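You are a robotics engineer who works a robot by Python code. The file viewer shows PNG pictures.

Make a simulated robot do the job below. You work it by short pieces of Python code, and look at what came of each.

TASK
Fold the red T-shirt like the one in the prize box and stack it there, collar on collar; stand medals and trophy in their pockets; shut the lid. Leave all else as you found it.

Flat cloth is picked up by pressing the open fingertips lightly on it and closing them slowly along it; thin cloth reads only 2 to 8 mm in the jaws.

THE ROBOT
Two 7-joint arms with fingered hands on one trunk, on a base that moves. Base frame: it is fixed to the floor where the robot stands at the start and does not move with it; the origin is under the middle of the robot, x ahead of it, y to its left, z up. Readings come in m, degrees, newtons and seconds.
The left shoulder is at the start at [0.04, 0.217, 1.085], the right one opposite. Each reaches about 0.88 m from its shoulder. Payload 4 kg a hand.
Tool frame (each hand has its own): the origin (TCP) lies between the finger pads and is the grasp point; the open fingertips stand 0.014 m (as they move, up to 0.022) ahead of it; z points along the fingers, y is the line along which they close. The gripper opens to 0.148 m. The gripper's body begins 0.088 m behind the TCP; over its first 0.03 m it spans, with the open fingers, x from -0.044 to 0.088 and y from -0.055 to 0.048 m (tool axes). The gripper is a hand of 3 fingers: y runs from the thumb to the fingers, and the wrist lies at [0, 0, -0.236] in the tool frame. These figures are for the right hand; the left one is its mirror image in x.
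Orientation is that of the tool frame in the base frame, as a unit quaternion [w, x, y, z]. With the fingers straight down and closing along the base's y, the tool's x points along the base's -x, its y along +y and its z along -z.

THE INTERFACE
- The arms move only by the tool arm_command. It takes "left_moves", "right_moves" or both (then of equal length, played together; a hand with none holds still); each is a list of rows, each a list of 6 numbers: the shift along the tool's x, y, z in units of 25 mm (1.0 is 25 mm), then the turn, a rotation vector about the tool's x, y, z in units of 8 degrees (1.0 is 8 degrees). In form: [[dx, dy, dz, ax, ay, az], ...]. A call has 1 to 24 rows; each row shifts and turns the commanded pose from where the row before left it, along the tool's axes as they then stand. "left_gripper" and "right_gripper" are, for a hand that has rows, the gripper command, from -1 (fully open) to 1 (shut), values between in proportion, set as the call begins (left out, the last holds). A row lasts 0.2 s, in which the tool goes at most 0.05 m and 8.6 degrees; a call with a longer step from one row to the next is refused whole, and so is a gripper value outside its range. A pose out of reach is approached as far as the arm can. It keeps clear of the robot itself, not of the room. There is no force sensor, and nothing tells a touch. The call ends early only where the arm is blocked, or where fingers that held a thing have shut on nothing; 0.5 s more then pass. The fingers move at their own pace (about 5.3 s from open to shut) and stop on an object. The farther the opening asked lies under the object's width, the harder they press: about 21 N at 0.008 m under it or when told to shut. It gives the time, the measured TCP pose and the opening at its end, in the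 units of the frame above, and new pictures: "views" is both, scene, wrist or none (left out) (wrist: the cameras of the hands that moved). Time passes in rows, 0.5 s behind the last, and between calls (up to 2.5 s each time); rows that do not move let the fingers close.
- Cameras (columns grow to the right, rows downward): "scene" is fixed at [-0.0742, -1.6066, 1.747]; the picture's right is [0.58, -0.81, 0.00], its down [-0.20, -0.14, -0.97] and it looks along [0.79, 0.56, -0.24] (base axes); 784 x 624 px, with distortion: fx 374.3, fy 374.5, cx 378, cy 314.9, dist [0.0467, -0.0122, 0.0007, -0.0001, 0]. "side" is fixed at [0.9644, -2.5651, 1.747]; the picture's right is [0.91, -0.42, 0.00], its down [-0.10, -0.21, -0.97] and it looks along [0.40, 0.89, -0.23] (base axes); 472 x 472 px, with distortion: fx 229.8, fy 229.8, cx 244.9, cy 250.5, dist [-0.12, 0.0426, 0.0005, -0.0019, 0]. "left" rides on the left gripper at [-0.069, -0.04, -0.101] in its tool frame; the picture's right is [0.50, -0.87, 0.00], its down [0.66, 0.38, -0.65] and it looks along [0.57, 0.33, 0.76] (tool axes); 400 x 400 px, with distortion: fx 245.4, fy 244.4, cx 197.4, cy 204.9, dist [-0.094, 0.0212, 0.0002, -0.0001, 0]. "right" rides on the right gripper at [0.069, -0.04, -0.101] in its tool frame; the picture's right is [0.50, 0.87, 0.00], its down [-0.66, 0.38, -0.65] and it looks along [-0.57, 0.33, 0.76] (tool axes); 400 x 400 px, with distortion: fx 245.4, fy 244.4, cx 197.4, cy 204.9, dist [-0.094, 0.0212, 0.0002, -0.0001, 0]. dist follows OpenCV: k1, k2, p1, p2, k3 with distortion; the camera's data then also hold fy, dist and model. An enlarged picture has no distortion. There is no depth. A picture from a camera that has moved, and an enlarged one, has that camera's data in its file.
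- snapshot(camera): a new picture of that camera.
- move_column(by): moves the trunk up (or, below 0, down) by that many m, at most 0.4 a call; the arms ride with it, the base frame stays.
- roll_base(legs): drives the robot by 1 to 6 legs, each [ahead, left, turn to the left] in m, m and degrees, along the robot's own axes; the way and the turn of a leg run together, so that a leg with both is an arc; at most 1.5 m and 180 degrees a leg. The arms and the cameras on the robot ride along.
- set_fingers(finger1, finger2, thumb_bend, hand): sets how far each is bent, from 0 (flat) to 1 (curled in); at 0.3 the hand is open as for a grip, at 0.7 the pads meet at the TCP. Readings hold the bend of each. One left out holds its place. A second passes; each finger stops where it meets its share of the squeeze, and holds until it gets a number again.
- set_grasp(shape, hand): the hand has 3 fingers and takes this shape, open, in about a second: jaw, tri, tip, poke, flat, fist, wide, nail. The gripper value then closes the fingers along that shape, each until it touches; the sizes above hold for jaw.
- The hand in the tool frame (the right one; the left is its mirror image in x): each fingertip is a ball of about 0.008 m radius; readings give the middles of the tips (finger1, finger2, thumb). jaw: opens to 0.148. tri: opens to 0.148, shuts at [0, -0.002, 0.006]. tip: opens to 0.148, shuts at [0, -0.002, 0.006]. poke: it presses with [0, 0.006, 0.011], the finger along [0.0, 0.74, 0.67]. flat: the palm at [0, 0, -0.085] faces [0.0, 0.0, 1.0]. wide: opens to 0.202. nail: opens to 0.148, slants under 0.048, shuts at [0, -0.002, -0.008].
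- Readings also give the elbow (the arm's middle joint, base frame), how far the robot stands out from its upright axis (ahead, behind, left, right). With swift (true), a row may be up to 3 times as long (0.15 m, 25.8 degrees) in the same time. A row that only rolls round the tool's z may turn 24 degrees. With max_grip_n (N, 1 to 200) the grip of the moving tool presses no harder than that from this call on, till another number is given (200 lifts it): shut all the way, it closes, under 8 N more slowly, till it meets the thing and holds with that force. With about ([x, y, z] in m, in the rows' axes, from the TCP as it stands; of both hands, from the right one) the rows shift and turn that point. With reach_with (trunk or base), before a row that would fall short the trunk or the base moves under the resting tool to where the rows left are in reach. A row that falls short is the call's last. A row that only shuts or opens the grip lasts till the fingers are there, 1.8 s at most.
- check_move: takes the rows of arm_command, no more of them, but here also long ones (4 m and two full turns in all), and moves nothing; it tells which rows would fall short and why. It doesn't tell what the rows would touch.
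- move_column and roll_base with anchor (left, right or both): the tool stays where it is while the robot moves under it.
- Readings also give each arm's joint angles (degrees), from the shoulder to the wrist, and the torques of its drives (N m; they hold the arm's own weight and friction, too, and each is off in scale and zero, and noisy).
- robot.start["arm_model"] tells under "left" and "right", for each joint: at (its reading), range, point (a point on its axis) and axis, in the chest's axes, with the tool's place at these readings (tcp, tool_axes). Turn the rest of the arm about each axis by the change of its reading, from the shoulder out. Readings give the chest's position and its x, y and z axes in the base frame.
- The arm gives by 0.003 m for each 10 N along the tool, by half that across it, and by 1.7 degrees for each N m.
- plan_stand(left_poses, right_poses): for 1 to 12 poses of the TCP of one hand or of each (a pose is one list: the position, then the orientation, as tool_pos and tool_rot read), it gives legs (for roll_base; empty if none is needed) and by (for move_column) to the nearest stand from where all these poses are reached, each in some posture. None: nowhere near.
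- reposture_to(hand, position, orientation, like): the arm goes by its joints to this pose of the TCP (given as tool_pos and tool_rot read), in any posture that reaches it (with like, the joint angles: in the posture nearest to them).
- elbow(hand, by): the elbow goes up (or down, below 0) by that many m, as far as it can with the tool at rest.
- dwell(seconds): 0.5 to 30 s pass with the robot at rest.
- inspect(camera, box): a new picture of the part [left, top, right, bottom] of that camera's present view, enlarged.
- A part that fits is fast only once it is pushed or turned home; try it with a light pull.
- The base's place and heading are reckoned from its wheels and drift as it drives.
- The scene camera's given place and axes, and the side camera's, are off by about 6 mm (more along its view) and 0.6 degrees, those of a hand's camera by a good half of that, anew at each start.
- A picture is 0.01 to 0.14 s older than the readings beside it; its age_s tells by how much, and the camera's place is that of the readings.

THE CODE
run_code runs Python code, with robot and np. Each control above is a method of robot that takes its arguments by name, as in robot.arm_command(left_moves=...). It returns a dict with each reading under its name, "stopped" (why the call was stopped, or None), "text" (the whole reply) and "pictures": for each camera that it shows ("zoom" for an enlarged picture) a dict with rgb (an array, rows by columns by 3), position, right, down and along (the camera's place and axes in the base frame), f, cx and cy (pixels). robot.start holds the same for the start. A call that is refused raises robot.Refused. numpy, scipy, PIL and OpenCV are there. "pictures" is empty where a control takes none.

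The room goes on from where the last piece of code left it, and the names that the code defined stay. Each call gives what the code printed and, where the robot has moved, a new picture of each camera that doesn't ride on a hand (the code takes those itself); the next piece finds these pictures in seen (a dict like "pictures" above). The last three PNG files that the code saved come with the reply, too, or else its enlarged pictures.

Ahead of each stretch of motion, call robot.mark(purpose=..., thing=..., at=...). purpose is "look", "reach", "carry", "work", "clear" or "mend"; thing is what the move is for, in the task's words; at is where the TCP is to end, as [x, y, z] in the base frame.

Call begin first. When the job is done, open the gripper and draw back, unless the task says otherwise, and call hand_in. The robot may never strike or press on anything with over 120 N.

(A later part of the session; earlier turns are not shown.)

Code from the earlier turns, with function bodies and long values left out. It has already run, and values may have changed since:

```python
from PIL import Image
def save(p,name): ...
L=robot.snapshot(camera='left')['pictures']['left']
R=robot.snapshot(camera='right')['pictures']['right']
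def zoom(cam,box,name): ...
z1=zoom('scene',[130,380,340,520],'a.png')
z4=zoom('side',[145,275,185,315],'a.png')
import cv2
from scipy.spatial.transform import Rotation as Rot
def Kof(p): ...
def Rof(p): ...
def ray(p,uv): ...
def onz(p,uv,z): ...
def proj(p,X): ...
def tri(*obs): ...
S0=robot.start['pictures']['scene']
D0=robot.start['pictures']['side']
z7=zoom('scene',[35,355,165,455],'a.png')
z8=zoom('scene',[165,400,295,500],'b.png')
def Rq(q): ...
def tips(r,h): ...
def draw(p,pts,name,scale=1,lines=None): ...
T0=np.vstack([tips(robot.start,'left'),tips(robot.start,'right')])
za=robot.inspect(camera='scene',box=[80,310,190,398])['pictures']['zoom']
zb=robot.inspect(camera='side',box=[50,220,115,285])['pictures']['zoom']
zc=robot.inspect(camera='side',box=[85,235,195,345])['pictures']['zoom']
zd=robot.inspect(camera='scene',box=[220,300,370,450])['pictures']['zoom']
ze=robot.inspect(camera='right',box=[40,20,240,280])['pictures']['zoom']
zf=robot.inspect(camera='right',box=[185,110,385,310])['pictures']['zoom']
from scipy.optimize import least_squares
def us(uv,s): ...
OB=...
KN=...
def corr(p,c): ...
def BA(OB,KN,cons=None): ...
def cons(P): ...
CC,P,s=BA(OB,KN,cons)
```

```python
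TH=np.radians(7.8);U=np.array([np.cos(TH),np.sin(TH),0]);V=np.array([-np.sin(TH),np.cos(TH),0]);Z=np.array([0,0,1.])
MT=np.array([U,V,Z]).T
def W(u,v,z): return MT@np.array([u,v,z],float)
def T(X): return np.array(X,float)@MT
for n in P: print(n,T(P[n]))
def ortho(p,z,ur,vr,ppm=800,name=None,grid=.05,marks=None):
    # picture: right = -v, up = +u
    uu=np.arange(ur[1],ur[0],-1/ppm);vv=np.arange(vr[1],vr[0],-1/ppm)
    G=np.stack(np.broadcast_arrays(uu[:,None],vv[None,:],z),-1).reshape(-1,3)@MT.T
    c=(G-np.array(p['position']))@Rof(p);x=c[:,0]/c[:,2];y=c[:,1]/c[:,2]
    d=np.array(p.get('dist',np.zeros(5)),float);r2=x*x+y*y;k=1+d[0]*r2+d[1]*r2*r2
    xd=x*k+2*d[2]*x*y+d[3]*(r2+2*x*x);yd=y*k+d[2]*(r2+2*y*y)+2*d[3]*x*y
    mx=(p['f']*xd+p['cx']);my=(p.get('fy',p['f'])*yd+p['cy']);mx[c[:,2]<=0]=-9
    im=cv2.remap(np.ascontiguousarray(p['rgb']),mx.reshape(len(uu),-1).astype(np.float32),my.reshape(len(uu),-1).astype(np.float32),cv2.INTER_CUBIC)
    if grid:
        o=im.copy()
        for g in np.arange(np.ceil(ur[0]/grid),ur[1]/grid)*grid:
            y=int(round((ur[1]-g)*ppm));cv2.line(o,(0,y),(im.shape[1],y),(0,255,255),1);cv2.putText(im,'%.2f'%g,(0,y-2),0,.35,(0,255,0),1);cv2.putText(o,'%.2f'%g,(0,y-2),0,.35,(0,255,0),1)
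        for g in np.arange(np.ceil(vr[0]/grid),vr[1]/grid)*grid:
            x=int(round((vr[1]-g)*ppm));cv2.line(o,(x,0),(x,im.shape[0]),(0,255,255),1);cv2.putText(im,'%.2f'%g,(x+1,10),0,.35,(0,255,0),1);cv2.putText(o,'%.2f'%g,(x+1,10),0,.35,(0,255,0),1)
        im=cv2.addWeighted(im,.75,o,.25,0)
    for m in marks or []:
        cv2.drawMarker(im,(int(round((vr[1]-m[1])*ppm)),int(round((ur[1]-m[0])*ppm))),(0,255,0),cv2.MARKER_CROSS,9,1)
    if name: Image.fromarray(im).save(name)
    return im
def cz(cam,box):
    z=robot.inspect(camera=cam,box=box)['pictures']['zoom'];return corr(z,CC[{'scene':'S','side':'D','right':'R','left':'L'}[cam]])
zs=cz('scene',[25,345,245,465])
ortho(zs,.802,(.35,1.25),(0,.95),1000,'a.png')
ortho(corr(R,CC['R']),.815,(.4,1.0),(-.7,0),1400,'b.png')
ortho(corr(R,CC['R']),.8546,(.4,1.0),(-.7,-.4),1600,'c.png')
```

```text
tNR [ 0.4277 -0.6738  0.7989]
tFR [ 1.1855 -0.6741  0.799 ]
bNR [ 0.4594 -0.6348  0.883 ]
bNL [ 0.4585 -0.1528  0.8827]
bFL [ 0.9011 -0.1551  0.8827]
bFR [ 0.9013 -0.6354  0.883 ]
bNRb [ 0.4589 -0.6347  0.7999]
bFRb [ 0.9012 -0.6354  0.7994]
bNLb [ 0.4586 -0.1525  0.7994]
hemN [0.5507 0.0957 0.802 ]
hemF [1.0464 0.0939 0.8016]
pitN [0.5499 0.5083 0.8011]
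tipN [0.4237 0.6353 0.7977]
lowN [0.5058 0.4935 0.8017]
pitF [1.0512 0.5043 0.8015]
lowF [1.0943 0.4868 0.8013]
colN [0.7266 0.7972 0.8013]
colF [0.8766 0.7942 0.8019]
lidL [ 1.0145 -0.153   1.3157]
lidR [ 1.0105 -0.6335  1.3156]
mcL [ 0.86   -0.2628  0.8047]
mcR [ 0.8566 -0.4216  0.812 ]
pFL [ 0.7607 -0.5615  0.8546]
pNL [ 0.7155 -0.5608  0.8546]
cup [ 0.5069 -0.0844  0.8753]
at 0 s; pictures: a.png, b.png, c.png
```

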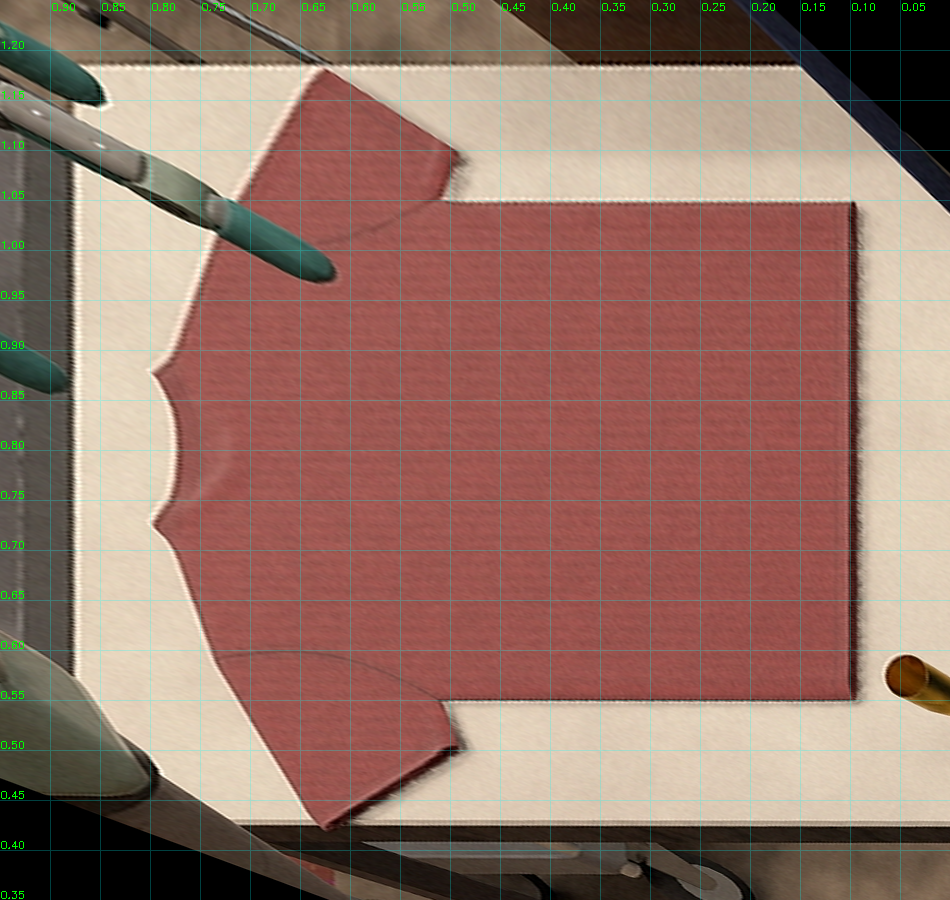

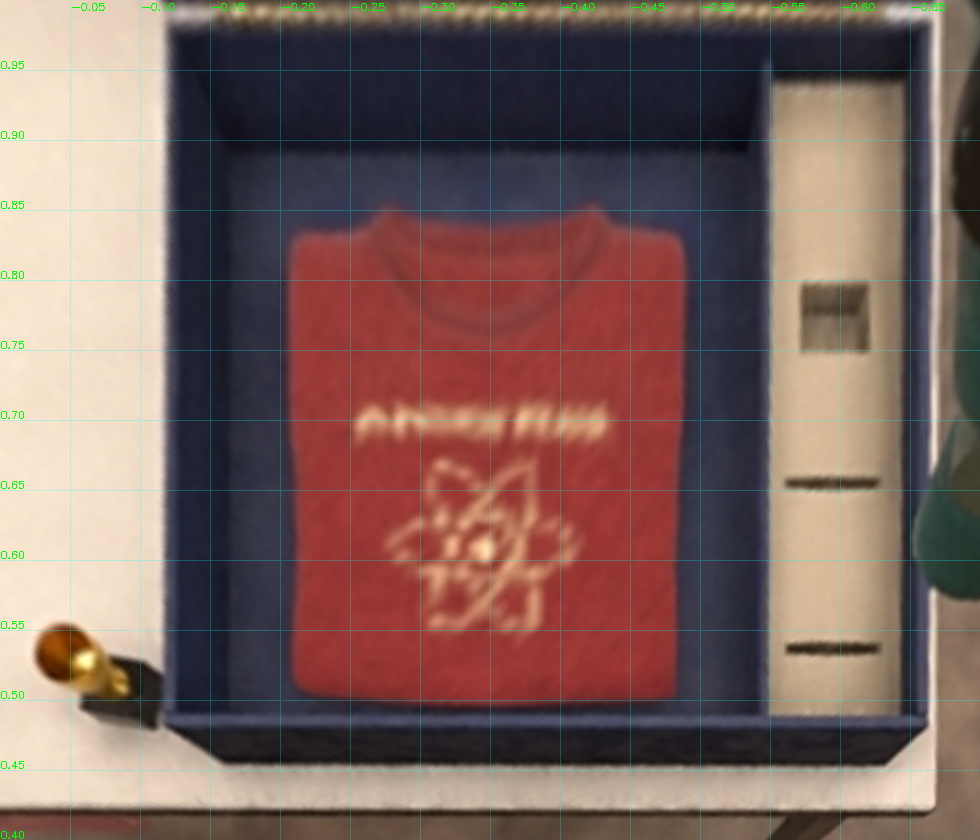

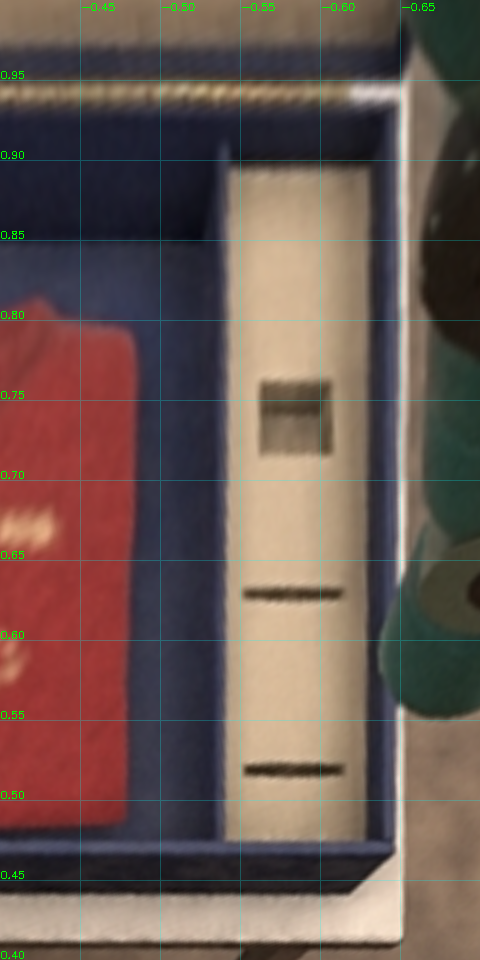

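```python
cS=lambda p:corr(p,CC['S']);cD=lambda p:corr(p,CC['D']);cR=lambda p:corr(p,CC['R']);cL=lambda p:corr(p,CC['L'])
print('rack bottom',T(onz(cD(z4),(157,201),.7995)),T(onz(cD(z4),(248,189),.7995)))
print('bench corner',[T(x) if i==0 else x for i,x in enumerate(tri((cS(zd),us((918,558),1.5)),(cD(zc),us((833,440),2))))])
print('wood table corner',[T(x) if i==0 else x for i,x in enumerate(tri((cS(S0),(577,472)),(cD(D0),(233,362))))])
print('wood table corner2',T(onz(cD(D0),(98,414),.76)))
zg=cz('side',[0,260,130,400]);draw(zg,None,'a.png',2)
zh=cz('scene',[0,420,200,624]);draw(zh,None,'b.png',1)
ortho(cD(D0),0,(-.8,2.4),(-2,1.6),280,'c.png',grid=.2)
```

```text
rack bottom [ 1.0308 -0.3101  0.7995] [ 1.1088 -0.3264  0.7995]
bench corner [array([ 1.1995, -0.603 ,  0.9102]), [0.001, 0.001]]
wood table corner [array([ 1.1761, -1.6499,  0.8015]), [0.0, 0.0]]
wood table corner2 [ 0.4605 -1.598   0.76  ]
at 0 s; pictures: a.png, b.png, c.png
```

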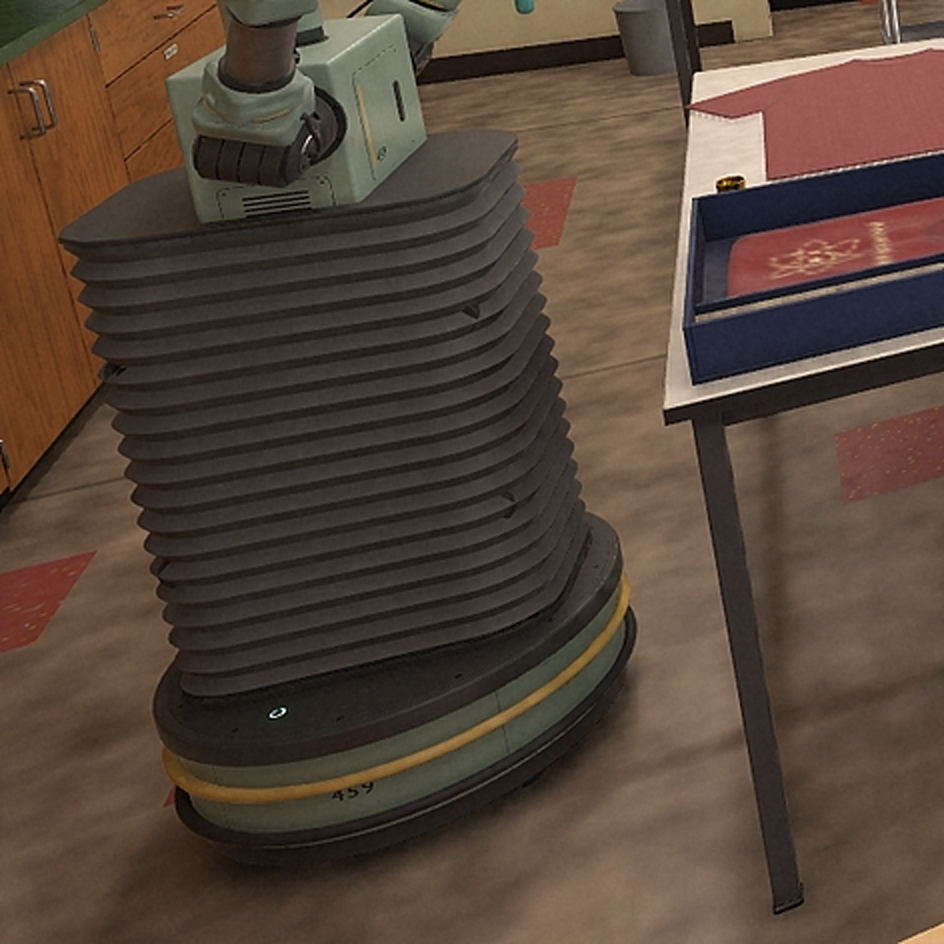

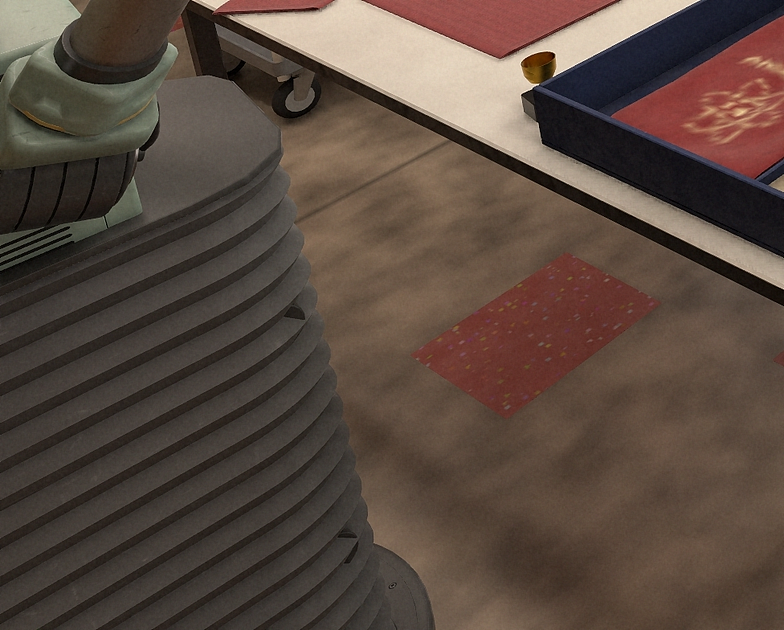

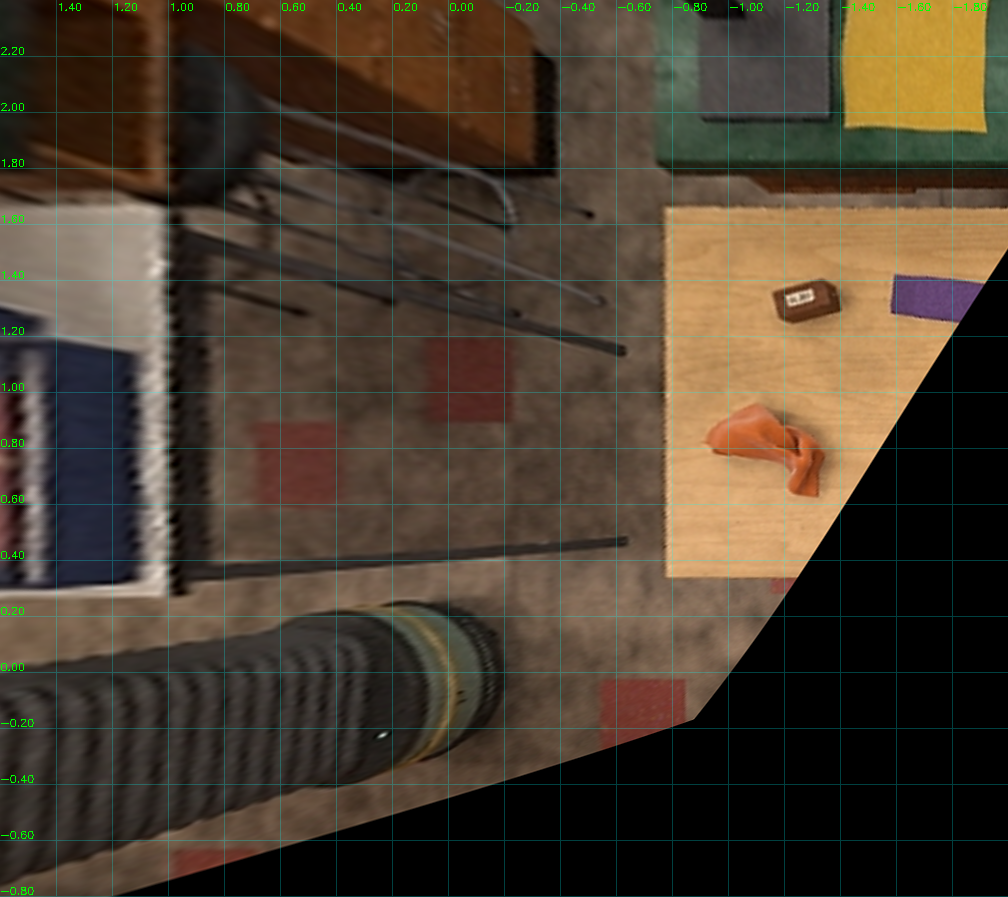

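```python
print('chest corner',tri((cD(zg),us((358,204),2)),(cS(zh),(144,213)),(cL(L),us((553,683),2))))
print('chest corner',tri((cD(zg),us((358,204),2)),(cS(zh),(144,213)),(cL(L),us((484,465),2))))
for zz in (.97,):
    print([onz(cS(zh),uv,zz) for uv in [(282,153),(279,128),(222,79),(190,76),(250,180),(0,290)]])
    print([onz(cD(zg),us(uv,2),zz) for uv in [(517,147),(515,131),(470,130),(478,182),(58,238),(100,243)]])
    print([onz(cL(L),us(uv,2),zz) for uv in [(445,405),(470,378),(650,295),(695,292),(452,460)]])
AM=robot.start['arm_model']
def fk(h,q,allp=False):
    m=AM[h];Rm=np.eye(3);t=np.zeros(3);pts=[];axs=[]
    for i in range(7):
        a=np.array(m['axis'][i]);a/=np.linalg.norm(a);p=np.array(m['point'][i])
        pts.append(Rm@p+t);axs.append(Rm@a)
        Ri=Rot.from_rotvec(a*np.radians(q[i]-m['at'][i])).as_matrix()
        t=t+Rm@(p-Ri@p);Rm=Rm@Ri
    tcp=Rm@np.array(m['tcp'])+t;Ro=Rm@np.array(m['tool_axes']).T
    return (tcp,Ro,np.array(pts),np.array(axs)) if allp else (tcp,Ro)
print(fk('left',robot.start['left_joint angles']),Rq(robot.start['left_tool_rot']))
print(robot.start['text'])
```

```text
chest corner (array([0.0631, 0.0414, 1.0059]), [0.0813, 0.1258, 0.2036])
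chest corner (array([0.0666, 0.1123, 0.888 ]), [0.0359, 0.0683, 0.0465])
[array([ 0.2003, -0.1437,  0.97  ]), array([ 0.2133, -0.0877,  0.97  ]), array([0.207 , 0.0844, 0.97  ]), array([0.1873, 0.124 , 0.97  ]), array([ 0.1664, -0.1703,  0.97  ]), array([-0.0133, -0.1729,  0.97  ])]
[array([0.2455, 0.0708, 0.97  ]), array([0.2218, 0.1602, 0.97  ]), array([0.1556, 0.1954, 0.97  ]), array([ 0.2358, -0.0811,  0.97  ]), array([-0.2013, -0.0944,  0.97  ]), array([-0.143, -0.138,  0.97 ])]
[array([0.2136, 0.1283, 0.97  ]), array([0.2328, 0.0913, 0.97  ]), array([ 0.238 , -0.0875,  0.97  ]), array([ 0.2211, -0.125 ,  0.97  ]), array([0.1351, 0.1579, 0.97  ])]
(array([0.441 , 0.051 , 0.1737]), array([[-1.    ,  0.0006,  0.0051],
       [ 0.0005,  1.    , -0.0007],
       [-0.0051, -0.0007, -1.    ]])) [[-1.     0.    -0.002]
 [-0.     1.     0.002]
 [ 0.002  0.002 -1.   ]]
time: 0.0
left_tool_pos: [0.4503, 0.048, 1.2543]
left_tool_rot: [-0.001, 0.0, 1.0, 0.001]
left_opening: 0.148
left_shape: jaw
left_bend: [0.3, 0.3, 0.3]
left_fingertips: [[-0.07, 0.0414, 0.0058], [0.0706, 0.0416, 0.0055], [-0.0005, -0.0816, 0.0059]]
left_joint angles: [143.4, 6.2, -110.0, 55.6, -95.4, 143.1, -97.1]
left_joint torques: [16.96, 1.32, 3.01, -1.72, -0.02, 0.29, -0.08]
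left_elbow: [0.266, 0.228, 1.373]
right_tool_pos: [0.4036, -0.3489, 1.2858]
right_tool_rot: [0.001, 0.0, 1.0, 0.001]
right_opening: 0.148
right_shape: jaw
right_bend: [0.3, 0.3, 0.3]
right_fingertips: [[0.0711, 0.0412, 0.0065], [-0.0707, 0.0412, 0.006], [-0.0001, -0.0821, 0.0051]]
right_joint angles: [-19.8, 146.5, 44.9, 63.1, -115.9, 162.0, 35.6]
right_joint torques: [10.08, 7.21, 4.19, -2.68, 0.17, 0.0, -0.09]
right_elbow: [0.167, -0.401, 1.375]
trunk travel left (down, up): [-0.255, 0.251]
robot x, y, heading: [0.0021, -0.0001, -0.1]
stands out: [0.54, 0.28, 0.31, 0.48]
chest position: [0.004, -0.0013, 1.0841]
chest axes: [[1.0, 0.0, -0.0037], [0.0, 1.0, 0.0012], [0.0037, -0.0012, 1.0]]
at 0 s; pictures: none, as the robot has not moved
```

```python
def Rz(a): return Rot.from_euler('z',a,degrees=True).as_matrix()
R0=np.array([[-1,0,0],[0,1,0],[0,0,-1.]])
def ori(h,psi,tilt=0,taz=0):
    # table frame; psi: azimuth of finger2 (where the camera looks); tilt: fingers lean toward azimuth taz
    Rm=Rz(psi-(30 if h=='right' else 150))@R0
    ax=np.array([np.sin(np.radians(taz)),-np.cos(np.radians(taz)),0])
    return Rot.from_rotvec(ax*np.radians(tilt)).as_matrix()@Rm
def ik(h,p,Rt,q0,it=60,center=.03):
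    rg=np.array(AM[h]['range']);q=np.array(q0,float);mid=rg.mean(1);half=(rg[:,1]-rg[:,0])/2
    for k in range(it):
        t,Ro,pts,ax=fk(h,q,True)
        e=np.r_[p-t,.3*Rot.from_matrix(Rt@Ro.T).as_rotvec()]
        J=np.vstack([np.cross(ax,t-pts).T,.3*ax.T])
        Ji=J.T@np.linalg.inv(J@J.T+1e-4*np.eye(6))
        s=(q-mid)/half
        dq=Ji@e+(np.eye(7)-np.linalg.pinv(J)@J)@(-center*s**3*4)*(k<it-4)
        dq*=min(1,.3/np.abs(dq).max()) if np.abs(dq).max()>0 else 1
        q=np.clip(q+np.degrees(dq),rg[:,0],rg[:,1])
    t,Ro,pts,ax=fk(h,q,True)
    return q,np.linalg.norm(p-t),np.degrees(np.linalg.norm(Rot.from_matrix(Rt@Ro.T).as_rotvec())),pts[3]
def tochest(stand,p,Rm):
    u,v,hd,cz_=stand;M=Rz(hd);return M.T@(np.array(p)-[u,v,cz_]),M.T@Rm
def follow(h,stand,poses,q0,n=8):
    q=np.array(q0,float);t,Ro=fk(h,q)
    for p,Rm in poses:
        p2,R2=tochest(stand,p,Rm);rv=Rot.from_matrix(R2@Ro.T).as_rotvec();worst=0
        for s in np.linspace(0,1,n+1)[1:]:
            q,e,a,el=ik(h,t+(p2-t)*s,Rot.from_rotvec(rv*s).as_matrix()@Ro,q,it=14);worst=max(worst,e)
        t,Ro=p2,R2
        print(h,np.round(p,3),q.round(0),'err %.3f %.1f worst %.3f'%(e,a,worst),'elbow',(Rz(stand[2])@el+[stand[0],stand[1],stand[3]]).round(2))
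    return q
qL=robot.start['left_joint angles'];qR=robot.start['right_joint angles']
st1=(-.04,.37,0,1.084)
for ps in (47,-73,167):
    print(ps)
    follow('left',st1,[([.47,.61,.95],ori('left',ps)),([.47,.61,.815],ori('left',ps)),([.27,.61,.83],ori('left',ps)),([.46,.61,1.0],ori('left',ps)),([.65,.61,.83],ori('left',ps))],qL)
follow('right',st1,[([.57,.13,.95],ori('right',60)),([.57,.13,.815],ori('right',60)),([.37,.13,.83],ori('right',60)),([.46,.13,.9],ori('right',60)),([.55,.13,.83],ori('right',60))],qR)
```

```text
47
left [0.47 0.61 0.95] [ 117.   40. -114.   94. -101.  100. -172.] err 0.000 2.7 worst 0.000 elbow [0.27 0.8  1.21]
left [0.47  0.61  0.815] [ 102.   41. -115.   97. -107.   85. -165.] err 0.000 0.0 worst 0.000 elbow [0.29 0.8  1.13]
left [0.27 0.61 0.83] [ 102.   57. -110.  143. -122.   94. -136.] err 0.000 0.0 worst 0.000 elbow [0.22 0.88 1.12]
left [0.46 0.61 1.  ] [ 123.   39. -115.   94.  -98.  105. -172.] err 0.000 6.1 worst 0.000 elbow [0.25 0.8  1.24]
left [0.65 0.61 0.83] [  91.    8. -117.   14.  -94.  101. -172.] err 0.006 47.0 worst 0.006 elbow [0.36 0.61 1.08]
-73
left [0.47 0.61 0.95] [ 112.   41. -106.   94. -107.  106.   64.] err 0.000 0.0 worst 0.000 elbow [0.27 0.81 1.19]
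left [0.47  0.61  0.815] [  96.   42. -105.   97. -115.   94.   73.] err 0.000 0.0 worst 0.000 elbow [0.29 0.81 1.11]
left [0.27 0.61 0.83] [  91.   58.  -96.  143. -127.  104.   99.] err 0.000 0.0 worst 0.000 elbow [0.21 0.88 1.09]
left [0.46 0.61 1.  ] [ 117.   41. -105.   93. -106.  113.   60.] err 0.000 0.0 worst 0.000 elbow [0.26 0.81 1.21]
left [0.65 0.61 0.83] [  89.    3. -110.    2. -103.  106.   13.] err 0.008 0.9 worst 0.008 elbow [0.36 0.58 1.07]
167
left [0.47 0.61 0.95] [ 113.   41. -108.   94. -106.  105.  -56.] err 0.000 0.0 worst 0.000 elbow [0.27 0.81 1.19]
left [0.47  0.61  0.815] [  96.   42. -107.   97. -114.   93.  -47.] err 0.000 0.0 worst 0.000 elbow [0.29 0.81 1.11]
left [0.27 0.61 0.83] [  94.   58. -100.  143. -125.  102.  -20.] err 0.000 0.0 worst 0.000 elbow [0.21 0.88 1.09]
left [0.46 0.61 1.  ] [ 118.   41. -106.   94. -106.  112.  -60.] err 0.000 0.0 worst 0.000 elbow [0.26 0.8  1.22]
left [0.65 0.61 0.83] [  89.    3. -111.    2. -102.  106. -107.] err 0.008 0.9 worst 0.008 elbow [0.36 0.58 1.07]
right [0.57 0.13 0.95] [-64. 147.  53.  64. -86.  95.  60.] err 0.063 8.0 worst 0.063 elbow [ 0.29 -0.02  1.21]
right [0.57  0.13  0.815] [-66. 147.  43.  69. -76.  72.  69.] err 0.096 11.5 worst 0.096 elbow [ 0.29 -0.03  1.2 ]
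right [0.37 0.13 0.83] [-53. 144.  32. 121. -93.  56. 110.] err 0.000 0.0 worst 0.065 elbow [ 0.25 -0.05  1.25]
right [0.46 0.13 0.9 ] [-53. 147.  39.  99. -79.  71.  85.] err 0.003 0.6 worst 0.003 elbow [ 0.26 -0.03  1.26]
right [0.55 0.13 0.83] [-66. 147.  44.  74. -79.  73.  73.] err 0.063 8.1 worst 0.063 elbow [ 0.29 -0.03  1.2 ]
at 0 s; pictures: none, as the robot has not moved
```

```python
class G: pass
g=G();g.r=robot.start;g.A=np.eye(3);g.b=np.zeros(3);g.cmd={};g.log=[]
# true base frame = g.A @ reported + g.b
def toT(p,Rm=None):
    q=MT.T@(g.A@np.array(p,float)+g.b);return q if Rm is None else (q,MT.T@g.A@Rm)
def frT(p,Rm=None):
    q=g.A.T@(MT@np.array(p,float)-g.b);return q if Rm is None else (q,g.A.T@MT@Rm)
def cur(h,r=None):
    r=r or g.r;return toT(r[h+'_tool_pos'],Rq(r[h+'_tool_rot']))
def quat(Rm): x=Rot.from_matrix(Rm).as_quat();return [float(x[3]),float(x[0]),float(x[1]),float(x[2])]
def stand():
    x,y,hd=g.r['robot x, y, heading'];p=toT([x,y,0]);return (p[0],p[1],hd+np.degrees(np.arctan2(g.A[1,0],g.A[0,0])-TH),g.r['chest position'][2])
def mark(purpose,thing,p): robot.mark(purpose=purpose,thing=thing,at=[float(x) for x in frT(p)])
def tipsT(h,r=None):
    r=r or g.r;p,Rm=cur(h,r);return p+np.array(r[h+'_fingertips'])@Rm.T
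def rep(hs=('left','right')):
    r=g.r
    print('t',r['time'],'stopped',r['stopped'],'stand',np.round(stand(),4))
    for h in hs:
        p,Rm=cur(h);print(' ',h,p,'zax',Rm[:,2].round(3),'open',r[h+'_opening'],'q',r[h+'_joint angles'],'tau',r[h+'_joint torques'])
def take(r):
    g.r=r;g.log.append(r)
    if r['stopped']: print('STOPPED',r['stopped'])
    return r
def rows_for(paths,v=.04,w=8.,start=None):
    # paths: {hand:[(p,R),...]} table frame, equal numbers of waypoints
    hs=list(paths);st={h:(start or {}).get(h) or g.cmd.get(h) or cur(h) for h in hs};rows={h:[] for h in hs}
    for k in range(len(paths[hs[0]])):
        vv=v[k] if hasattr(v,'__len__') else v
        tg={h:(np.array(paths[h][k][0],float),paths[h][k][1] if paths[h][k][1] is not None else st[h][1]) for h in hs}
        rv={h:Rot.from_matrix(st[h][1].T@tg[h][1]).as_rotvec() for h in hs}
        n=max(1,int(np.ceil(max(max(np.linalg.norm(tg[h][0]-st[h][0])/vv,np.degrees(np.linalg.norm(rv[h]))/w) for h in hs)-1e-6)))
        for h in hs:
            p,Rm=st[h];d=(tg[h][0]-p)/n
            for i in range(n):
                rows[h].append([float(x) for x in np.r_[Rm.T@d/.025,np.degrees(rv[h]/n)/8]]);Rm=Rm@Rot.from_rotvec(rv[h]/n).as_matrix()
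            st[h]=tg[h]
    return rows,st
def gv(o): return float(np.clip(1-2*o/.148,-1,1))
def go(paths,v=.04,w=8.,op=None,views='wrist',check=False,hold=0,**kw):
    rows,st=rows_for(paths,v,w)
    for h in rows: rows[h]+=[[0.]*6]*hold
    n=len(next(iter(rows.values())))
    if check:
        if n>24: rows,_=rows_for(paths,.1,20)
        print(n,'rows:',robot.check_move(**{h+'_moves':rows[h] for h in rows})['text']);return
    for i in range(0,n,24):
        a={h+'_moves':rows[h][i:i+24] for h in rows}
        if op and i==0:
            for h in op: a[h+'_gripper']=gv(op[h])
        r=take(robot.arm_command(**a,views=views if i+24>=n else 'none',**kw))
        if r['stopped']: g.cmd={};print(r['text']);return r
    g.cmd.update(st)
    for h in st:
        p,Rm=cur(h);print(h,'rows',n,'err mm',((p-st[h][0])*1000).round(1),'deg',np.degrees(Rot.from_matrix(Rm@st[h][1].T).as_rotvec()).round(1))
    return r
def leg(s0,s1):
    th=np.radians(s1[2]-s0[2]);D=(Rz(s0[2]).T@np.array([s1[0]-s0[0],s1[1]-s0[1],0]))[:2]
    Vm=np.eye(2) if abs(th)<1e-6 else np.array([[np.sin(th),-(1-np.cos(th))],[1-np.cos(th),np.sin(th)]])/th
    d=np.linalg.solve(Vm,D);return [float(d[0]),float(d[1]),float(np.degrees(th))]
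def drive(*ss,**kw):
    s0=stand();legs=[]
    for s1 in ss: legs.append(leg(s0,s1));s0=s1
    r=take(robot.roll_base(legs=legs,**kw));g.cmd={};rep();return r
def hp(p,h):
    # hand picture -> corrected, in the true base frame
    q=corr(p,CC[h[0].upper()]);q['position']=g.A@q['position']+g.b
    for k in ('right','down','along'): q[k]=g.A@q[k]
    return q
mark('reach','red T-shirt',[.57,.13,.95])
r=drive((-.03,.37,0))
print(r['text'])
pl={'left':[([.46,.52,1.1],ori('left',215)),([.47,.61,.95],ori('left',-73))]}
go(pl,check=True)
go({'right':[([.57,.13,.95],ori('right',60)),([.57,.13,.815],None),([.37,.13,.83],None),([.55,.13,.83],None)]},check=True)
```

```text
t 2.9 stopped None stand [-0.0322  0.3642  0.2     1.0841]
  left [0.4164 0.4162 1.2545] zax [-0.002  0.    -1.   ] open 0.148 q [143.5, 6.2, -110.1, 55.4, -95.5, 143.3, -97.3] tau [17.06, 0.67, 3.41, -1.98, 0.0, 0.35, -0.07]
  right [0.3693 0.0198 1.2863] zax [ 0.  0. -1.] open 0.148 q [-19.8, 146.5, 44.9, 63.2, -115.9, 162.0, 35.7] tau [10.51, 5.88, 4.02, -2.95, 0.09, -0.08, -0.1]
time: 2.9
left_tool_pos: [0.3561, 0.4689, 1.2545]
left_tool_rot: [-0.001, -0.068, 0.998, 0.0]
left_opening: 0.148
left_shape: jaw
left_bend: [0.3, 0.3, 0.3]
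left_fingertips: [[-0.07, 0.0414, 0.0058], [0.0706, 0.0416, 0.0055], [-0.0005, -0.0816, 0.0059]]
left_joint angles: [143.5, 6.2, -110.1, 55.4, -95.5, 143.3, -97.3]
left_joint torques: [17.06, 0.67, 3.41, -1.98, 0.0, 0.35, -0.07]
left_elbow: [0.15, 0.62, 1.373]
right_tool_pos: [0.3632, 0.0697, 1.2863]
right_tool_rot: [0.0, -0.068, 0.998, 0.0]
right_opening: 0.148
right_shape: jaw
right_bend: [0.3, 0.3, 0.3]
right_fingertips: [[0.0711, 0.0412, 0.0065], [-0.0707, 0.0412, 0.006], [-0.0001, -0.0821, 0.0051]]
right_joint angles: [-19.8, 146.5, 44.9, 63.2, -115.9, 162.0, 35.7]
right_joint torques: [10.51, 5.88, 4.02, -2.95, 0.09, -0.08, -0.1]
right_elbow: [0.137, -0.016, 1.375]
trunk travel left (down, up): [-0.255, 0.251]
robot x, y, heading: [-0.0813, 0.3565, 8.0]
stands out: [0.54, 0.28, 0.31, 0.48]
chest position: [-0.0794, 0.3587, 1.0841]
chest axes: [[0.9907, 0.136, -0.0036], [-0.136, 0.9907, 0.0], [0.0036, 0.0005, 1.0]]
18 rows: every row is in reach
left fingertips at the last pose, as now bent (base frame): [[0.3, 0.675, 0.944], [0.416, 0.594, 0.944], [0.429, 0.735, 0.944]]
26 rows: right hand would fall short: row 5, 6, 7, 8, 12 (row 5: joint 1, 2 at its end (1 is at the shoulder); short by 0.049 m and 4.0 degrees; another posture of the arm reaches the last pose; with reach_with the robot looks for a place from which the rows are in reach)
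right fingertips at the last pose, as now bent (base frame): [[0.445, 0.192, 0.825], [0.558, 0.28, 0.825], [0.577, 0.139, 0.825]]
at 3 s; pictures: scene, side
```

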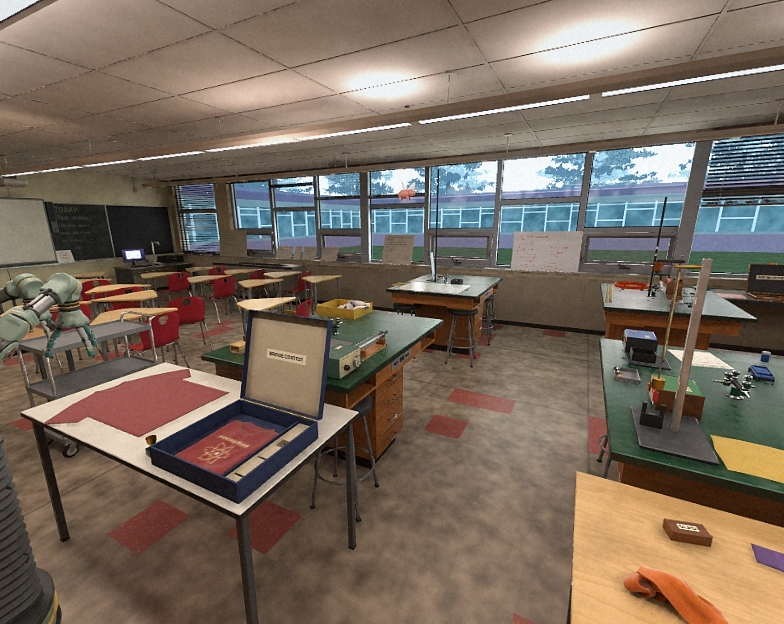

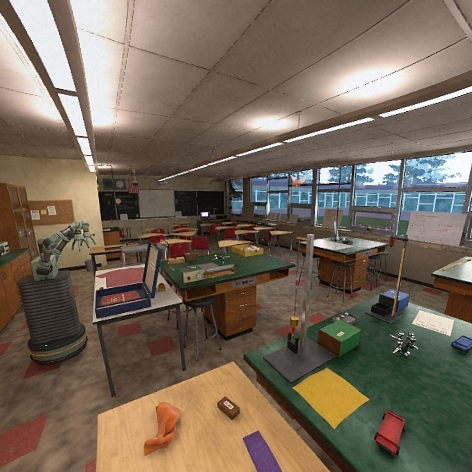

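```python
def snap(h): return robot.snapshot(camera=h)['pictures'][h]
L1=snap('left');R1=snap('right')
mark('reach','red T-shirt, near sleeve',[.47,.61,.95])
r=go(pl,op={'left':.044});L2=r['pictures']['left']
print(r['left_fingertips'],r['left_bend'])
qq=follow('right',stand(),[([.57,.13,.96],ori('right',60))],[105,30,-108,70,-105,105,70])
p,Rm=frT([.57,.13,.96],ori('right',60))
mark('reach','red T-shirt, near hem corner',[.57,.13,.96])
try:
    r=take(robot.reposture_to(hand='right',position=list(map(float,p)),orientation=quat(Rm),like=list(map(float,qq))))
except robot.Refused as e: print('refused',e)
rep()
R2=snap('right')
draw(R1,None,'a.png',2);draw(L2,None,'b.png',2);draw(R2,None,'c.png',2)
```

```text
left rows 18 err mm [-1.2  0.7 -0.1] deg [ 0.   0.1 -0.2]
[[-0.0258, 0.015, 0.0065], [0.0259, 0.0151, 0.0067], [0.0006, -0.0295, 0.006]] [0.58, 0.58, 0.58]
right [0.57 0.13 0.96] [ 110.   29. -109.   65. -105.  108.   59.] err 0.000 0.0 worst 0.000 elbow [0.32 0.   1.19]
t 15.2 stopped None stand [-0.0321  0.3641  0.2     1.084 ]
  left [0.4688 0.6107 0.9502] zax [-0.003 -0.001 -1.   ] open 0.0444 q [108.8, 44.2, -99.1, 98.5, -113.1, 112.5, 63.5] tau [19.19, -2.74, 6.45, 0.49, -0.07, 0.29, -0.06]
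  right [0.5703 0.1302 0.9597] zax [-0.002  0.002 -1.   ] open 0.148 q [110.7, 29.4, -109.2, 67.2, -104.8, 108.2, 60.1] tau [19.97, -1.84, 6.71, -1.05, 0.19, 0.09, 0.0]
at 15 s; pictures: scene, side, a.png, b.png, c.png
```

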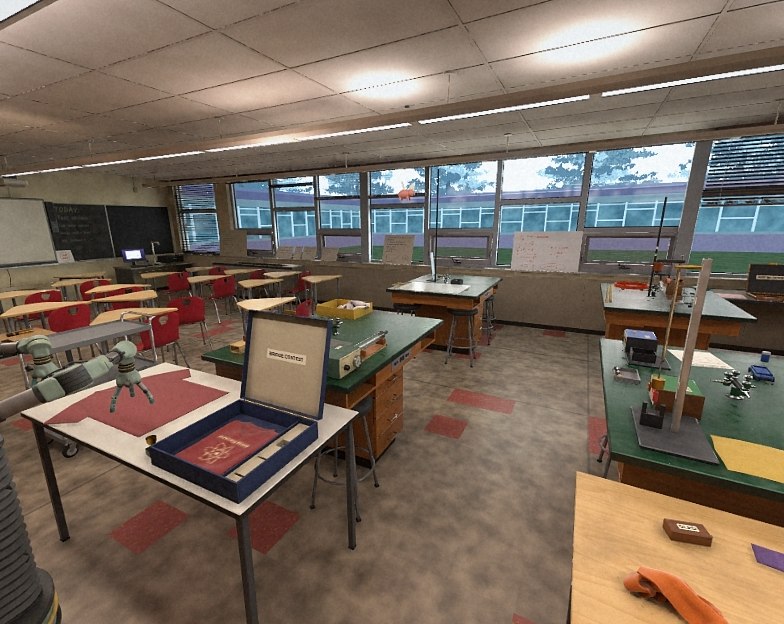

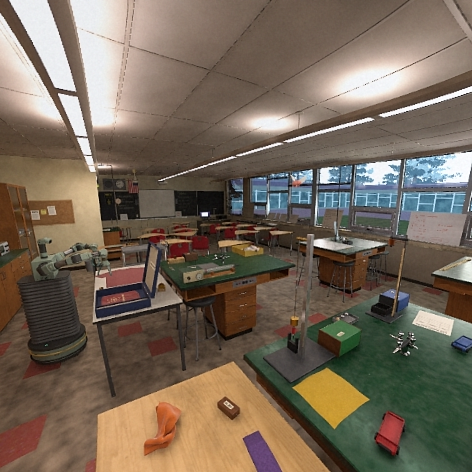

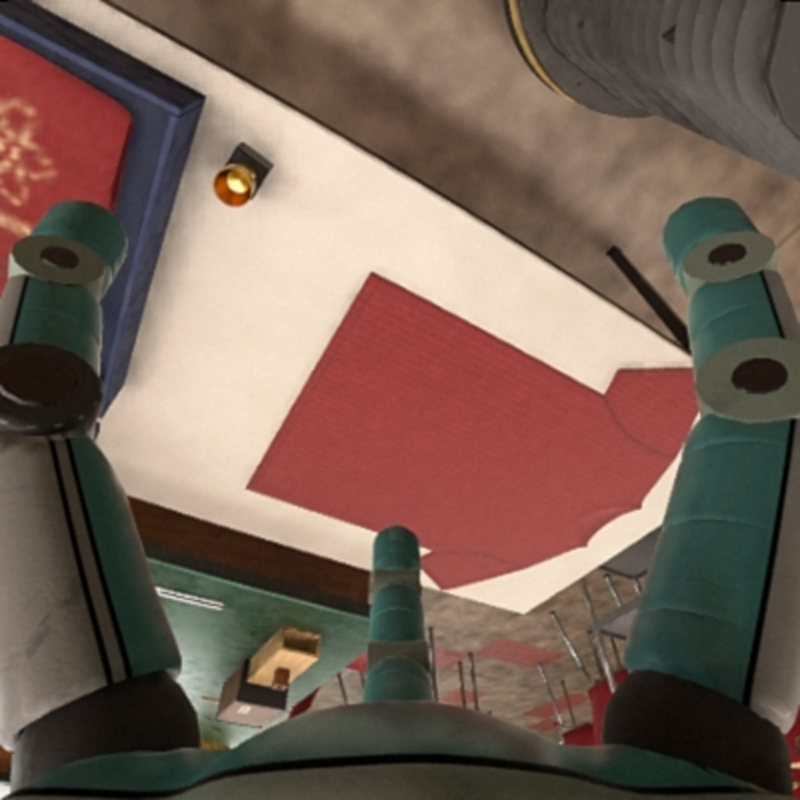

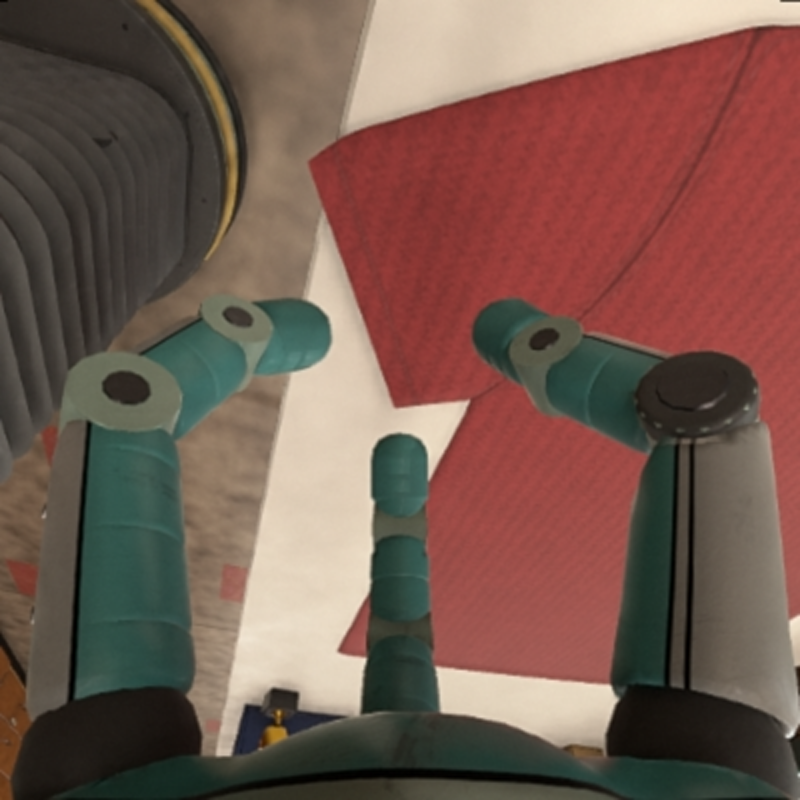

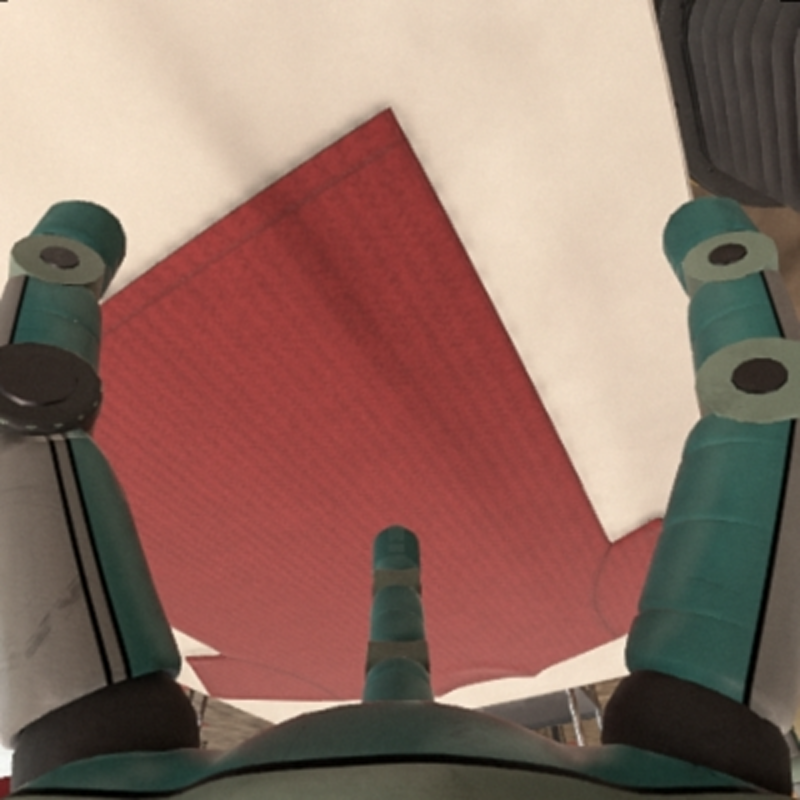

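```python
def BA2(OB,KN,cons=None,nst=1,show=True):
    # obs: (cam,pic,uv[,stand]); KN: (cam,pic,uv,X[,stand]) with X as reported
    names=list(OB);cams='SDRL'
    X0=np.array([P[n] if n in P else tri(*[(o[1],o[2]) for o in OB[n]])[0] for n in names])
    loc=lambda p,uv: Rof(p).T@ray(p,uv)[1]
    rows=[]
    for i,n in enumerate(names):
        for o in OB[n]:
            c,p,uv=o[:3];rows.append((i,np.zeros(3),0,cams.index(c),o[3] if len(o)>3 else 0,np.array(p['position'],float),Rof(p),loc(p,uv),(1.2/p['f'] if c in 'SD' else .6/p['f'])+.0003,n))
    for o in KN:
        c,p,uv,X=o[:4];sid=o[4] if len(o)>4 else 0
        rows.append((-1,X,sid,cams.index(c),0 if c in 'SD' else sid,np.array(p['position'],float),Rof(p),loc(p,uv),.0012 if c in 'SD' else .007,'tip'))
    I,XK,SK,CK,SC,O,M,Vv,SG=[np.array([r[k] for r in rows]) for k in range(9)]
    def parts(x):
        C=x[:24].reshape(4,6);D=np.vstack([np.zeros(3),x[24:24+3*nst].reshape(-1,3)]);X=x[24+3*nst:].reshape(-1,3);return C,D,X
    def obsres(x):
        C,D,X=parts(x);Rs=Rot.from_rotvec(C[:,:3]).as_matrix();A=Rot.from_euler('z',D[:,2:3]).as_matrix();b=np.c_[D[:,:2],np.zeros(len(D))]
        Pw=np.where(I[:,None]>=0,X[I],np.einsum('nij,nj->ni',A[SK],XK)+b[SK])
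        Pr=np.einsum('nji,nj->ni',A[SC],Pw-b[SC])
        d=np.einsum('nji,nj->ni',Rs[CK],np.einsum('nji,nj->ni',M,Pr-O)-C[CK,3:]);d/=np.linalg.norm(d,axis=1)[:,None]
        return (d-Vv)/SG[:,None]
    def f(x):
        C,D,X=parts(x);r=list(obsres(x).ravel())
        for k in range(4):
            gg=1 if k<2 else .55
            r+=list(C[k,:3]/(np.radians(.6)*gg))+list(C[k,3:]/(np.array([.005,.005,.009])*gg))
        r+=list((np.diff(D,axis=0)/[.03,.03,.03]).ravel())
        if cons: r+=cons(dict(zip(names,X)))
        return np.array(r)
    s=least_squares(f,np.r_[np.array([CC[c] for c in cams]).ravel(),np.zeros(3*nst),X0.ravel()],loss='soft_l1',x_scale=.01)
    C,D,X=parts(s.x);e=np.linalg.norm(obsres(s.x),axis=1)
    if show:
        print('cost',s.cost,'big:',[(rows[i][9],cams[CK[i]],int(SC[i]),round(e[i],1)) for i in np.where(e>2.2)[0]])
        for k,c in zip(cams,C): print(k,np.degrees(c[:3]),c[3:])
        print('drift',[(d[:2].round(4),round(np.degrees(d[2]),2)) for d in D[1:]])
    return dict(zip(cams,C)),dict(zip(names,X)),D
def add(c,p,sid,s,**kw):
    for n,uv in kw.items(): OB.setdefault(n,[]).append((c,p,us(uv,s),sid))
add('R',R1,1,2,hemN=(372,272),hemF=(246,488),pitN=(605,393),lowN=(618,368),colN=(641,508),colF=(586,546),bNL=(205,97),cup=(233,188),lowF=(420,561))
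add('L',L2,1,2,tipN=(308,162),lowN=(395,408),pitN=(470,399),hemN=(338,652))
add('R',R2,1,2,hemN=(390,107),pitN=(611,543),lowN=(659,518),pitF=(220,655),lowF=(186,658))
CC,P,DD=BA2(OB,KN,cons,1)
for n in P: print(n,T(P[n]))
def setdrift(d): g.A=Rz(np.degrees(d[2]));g.b=np.array([d[0],d[1],0]);g.cmd={}
setdrift(DD[1])
draw(hp(L2,'left'),tipsT('left')@MT.T,'a.png',2);draw(hp(R2,'right'),tipsT('right')@MT.T,'b.png',2)
zi=cz('scene',[90,345,190,425]);draw(zi,np.vstack([tipsT('right'),tipsT('left')])@MT.T,'c.png')
```

```text
cost 49.39582732458592 big: [('bNL', 'R', 1, np.float64(15.2)), ('lowF', 'R', 1, np.float64(4.0)), ('mcL', 'S', 0, np.float64(4.0)), ('mcL', 'R', 0, np.float64(2.2))]
S [-0.1263 -0.4107  0.5513] [-0.0006  0.0067  0.0052]
D [ 0.5521  0.0976 -0.0304] [ 0.0015 -0.0021  0.0085]
R [-0.2402  0.0096  0.4789] [ 0.0018 -0.0007 -0.0023]
L [ 0.1417 -0.2705  0.1107] [-0.0013 -0.0003 -0.0037]
drift [(array([0.002 , 0.0019]), np.float64(0.13))]
tNR [ 0.4294 -0.6694  0.7975]
tFR [ 1.187  -0.6705  0.7977]
bNR [ 0.4608 -0.6309  0.8815]
bNL [ 0.4608 -0.1484  0.881 ]
bFL [ 0.903  -0.1521  0.8812]
bFR [ 0.9024 -0.6321  0.8815]
bNRb [ 0.4603 -0.6308  0.7986]
bFRb [ 0.9024 -0.632   0.7981]
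bNLb [ 0.4611 -0.1483  0.7981]
hemN [0.5516 0.0955 0.8049]
hemF [1.0456 0.0945 0.8039]
pitN [0.5516 0.5095 0.8026]
tipN [0.4216 0.6248 0.804 ]
lowN [0.5052 0.4894 0.8049]
pitF [1.052  0.5055 0.8039]
lowF [1.0996 0.493  0.8035]
colN [0.7266 0.7944 0.804 ]
colF [0.8766 0.7909 0.8048]
lidL [ 1.0153 -0.1513  1.3152]
lidR [ 1.0107 -0.6318  1.3149]
mcL [ 0.8606 -0.2567  0.8031]
mcR [ 0.858  -0.4183  0.8111]
pFL [ 0.762  -0.558   0.8532]
pNL [ 0.7168 -0.5572  0.8532]
cup [ 0.5083 -0.0833  0.8772]
at 15 s; pictures: a.png, b.png, c.png
```

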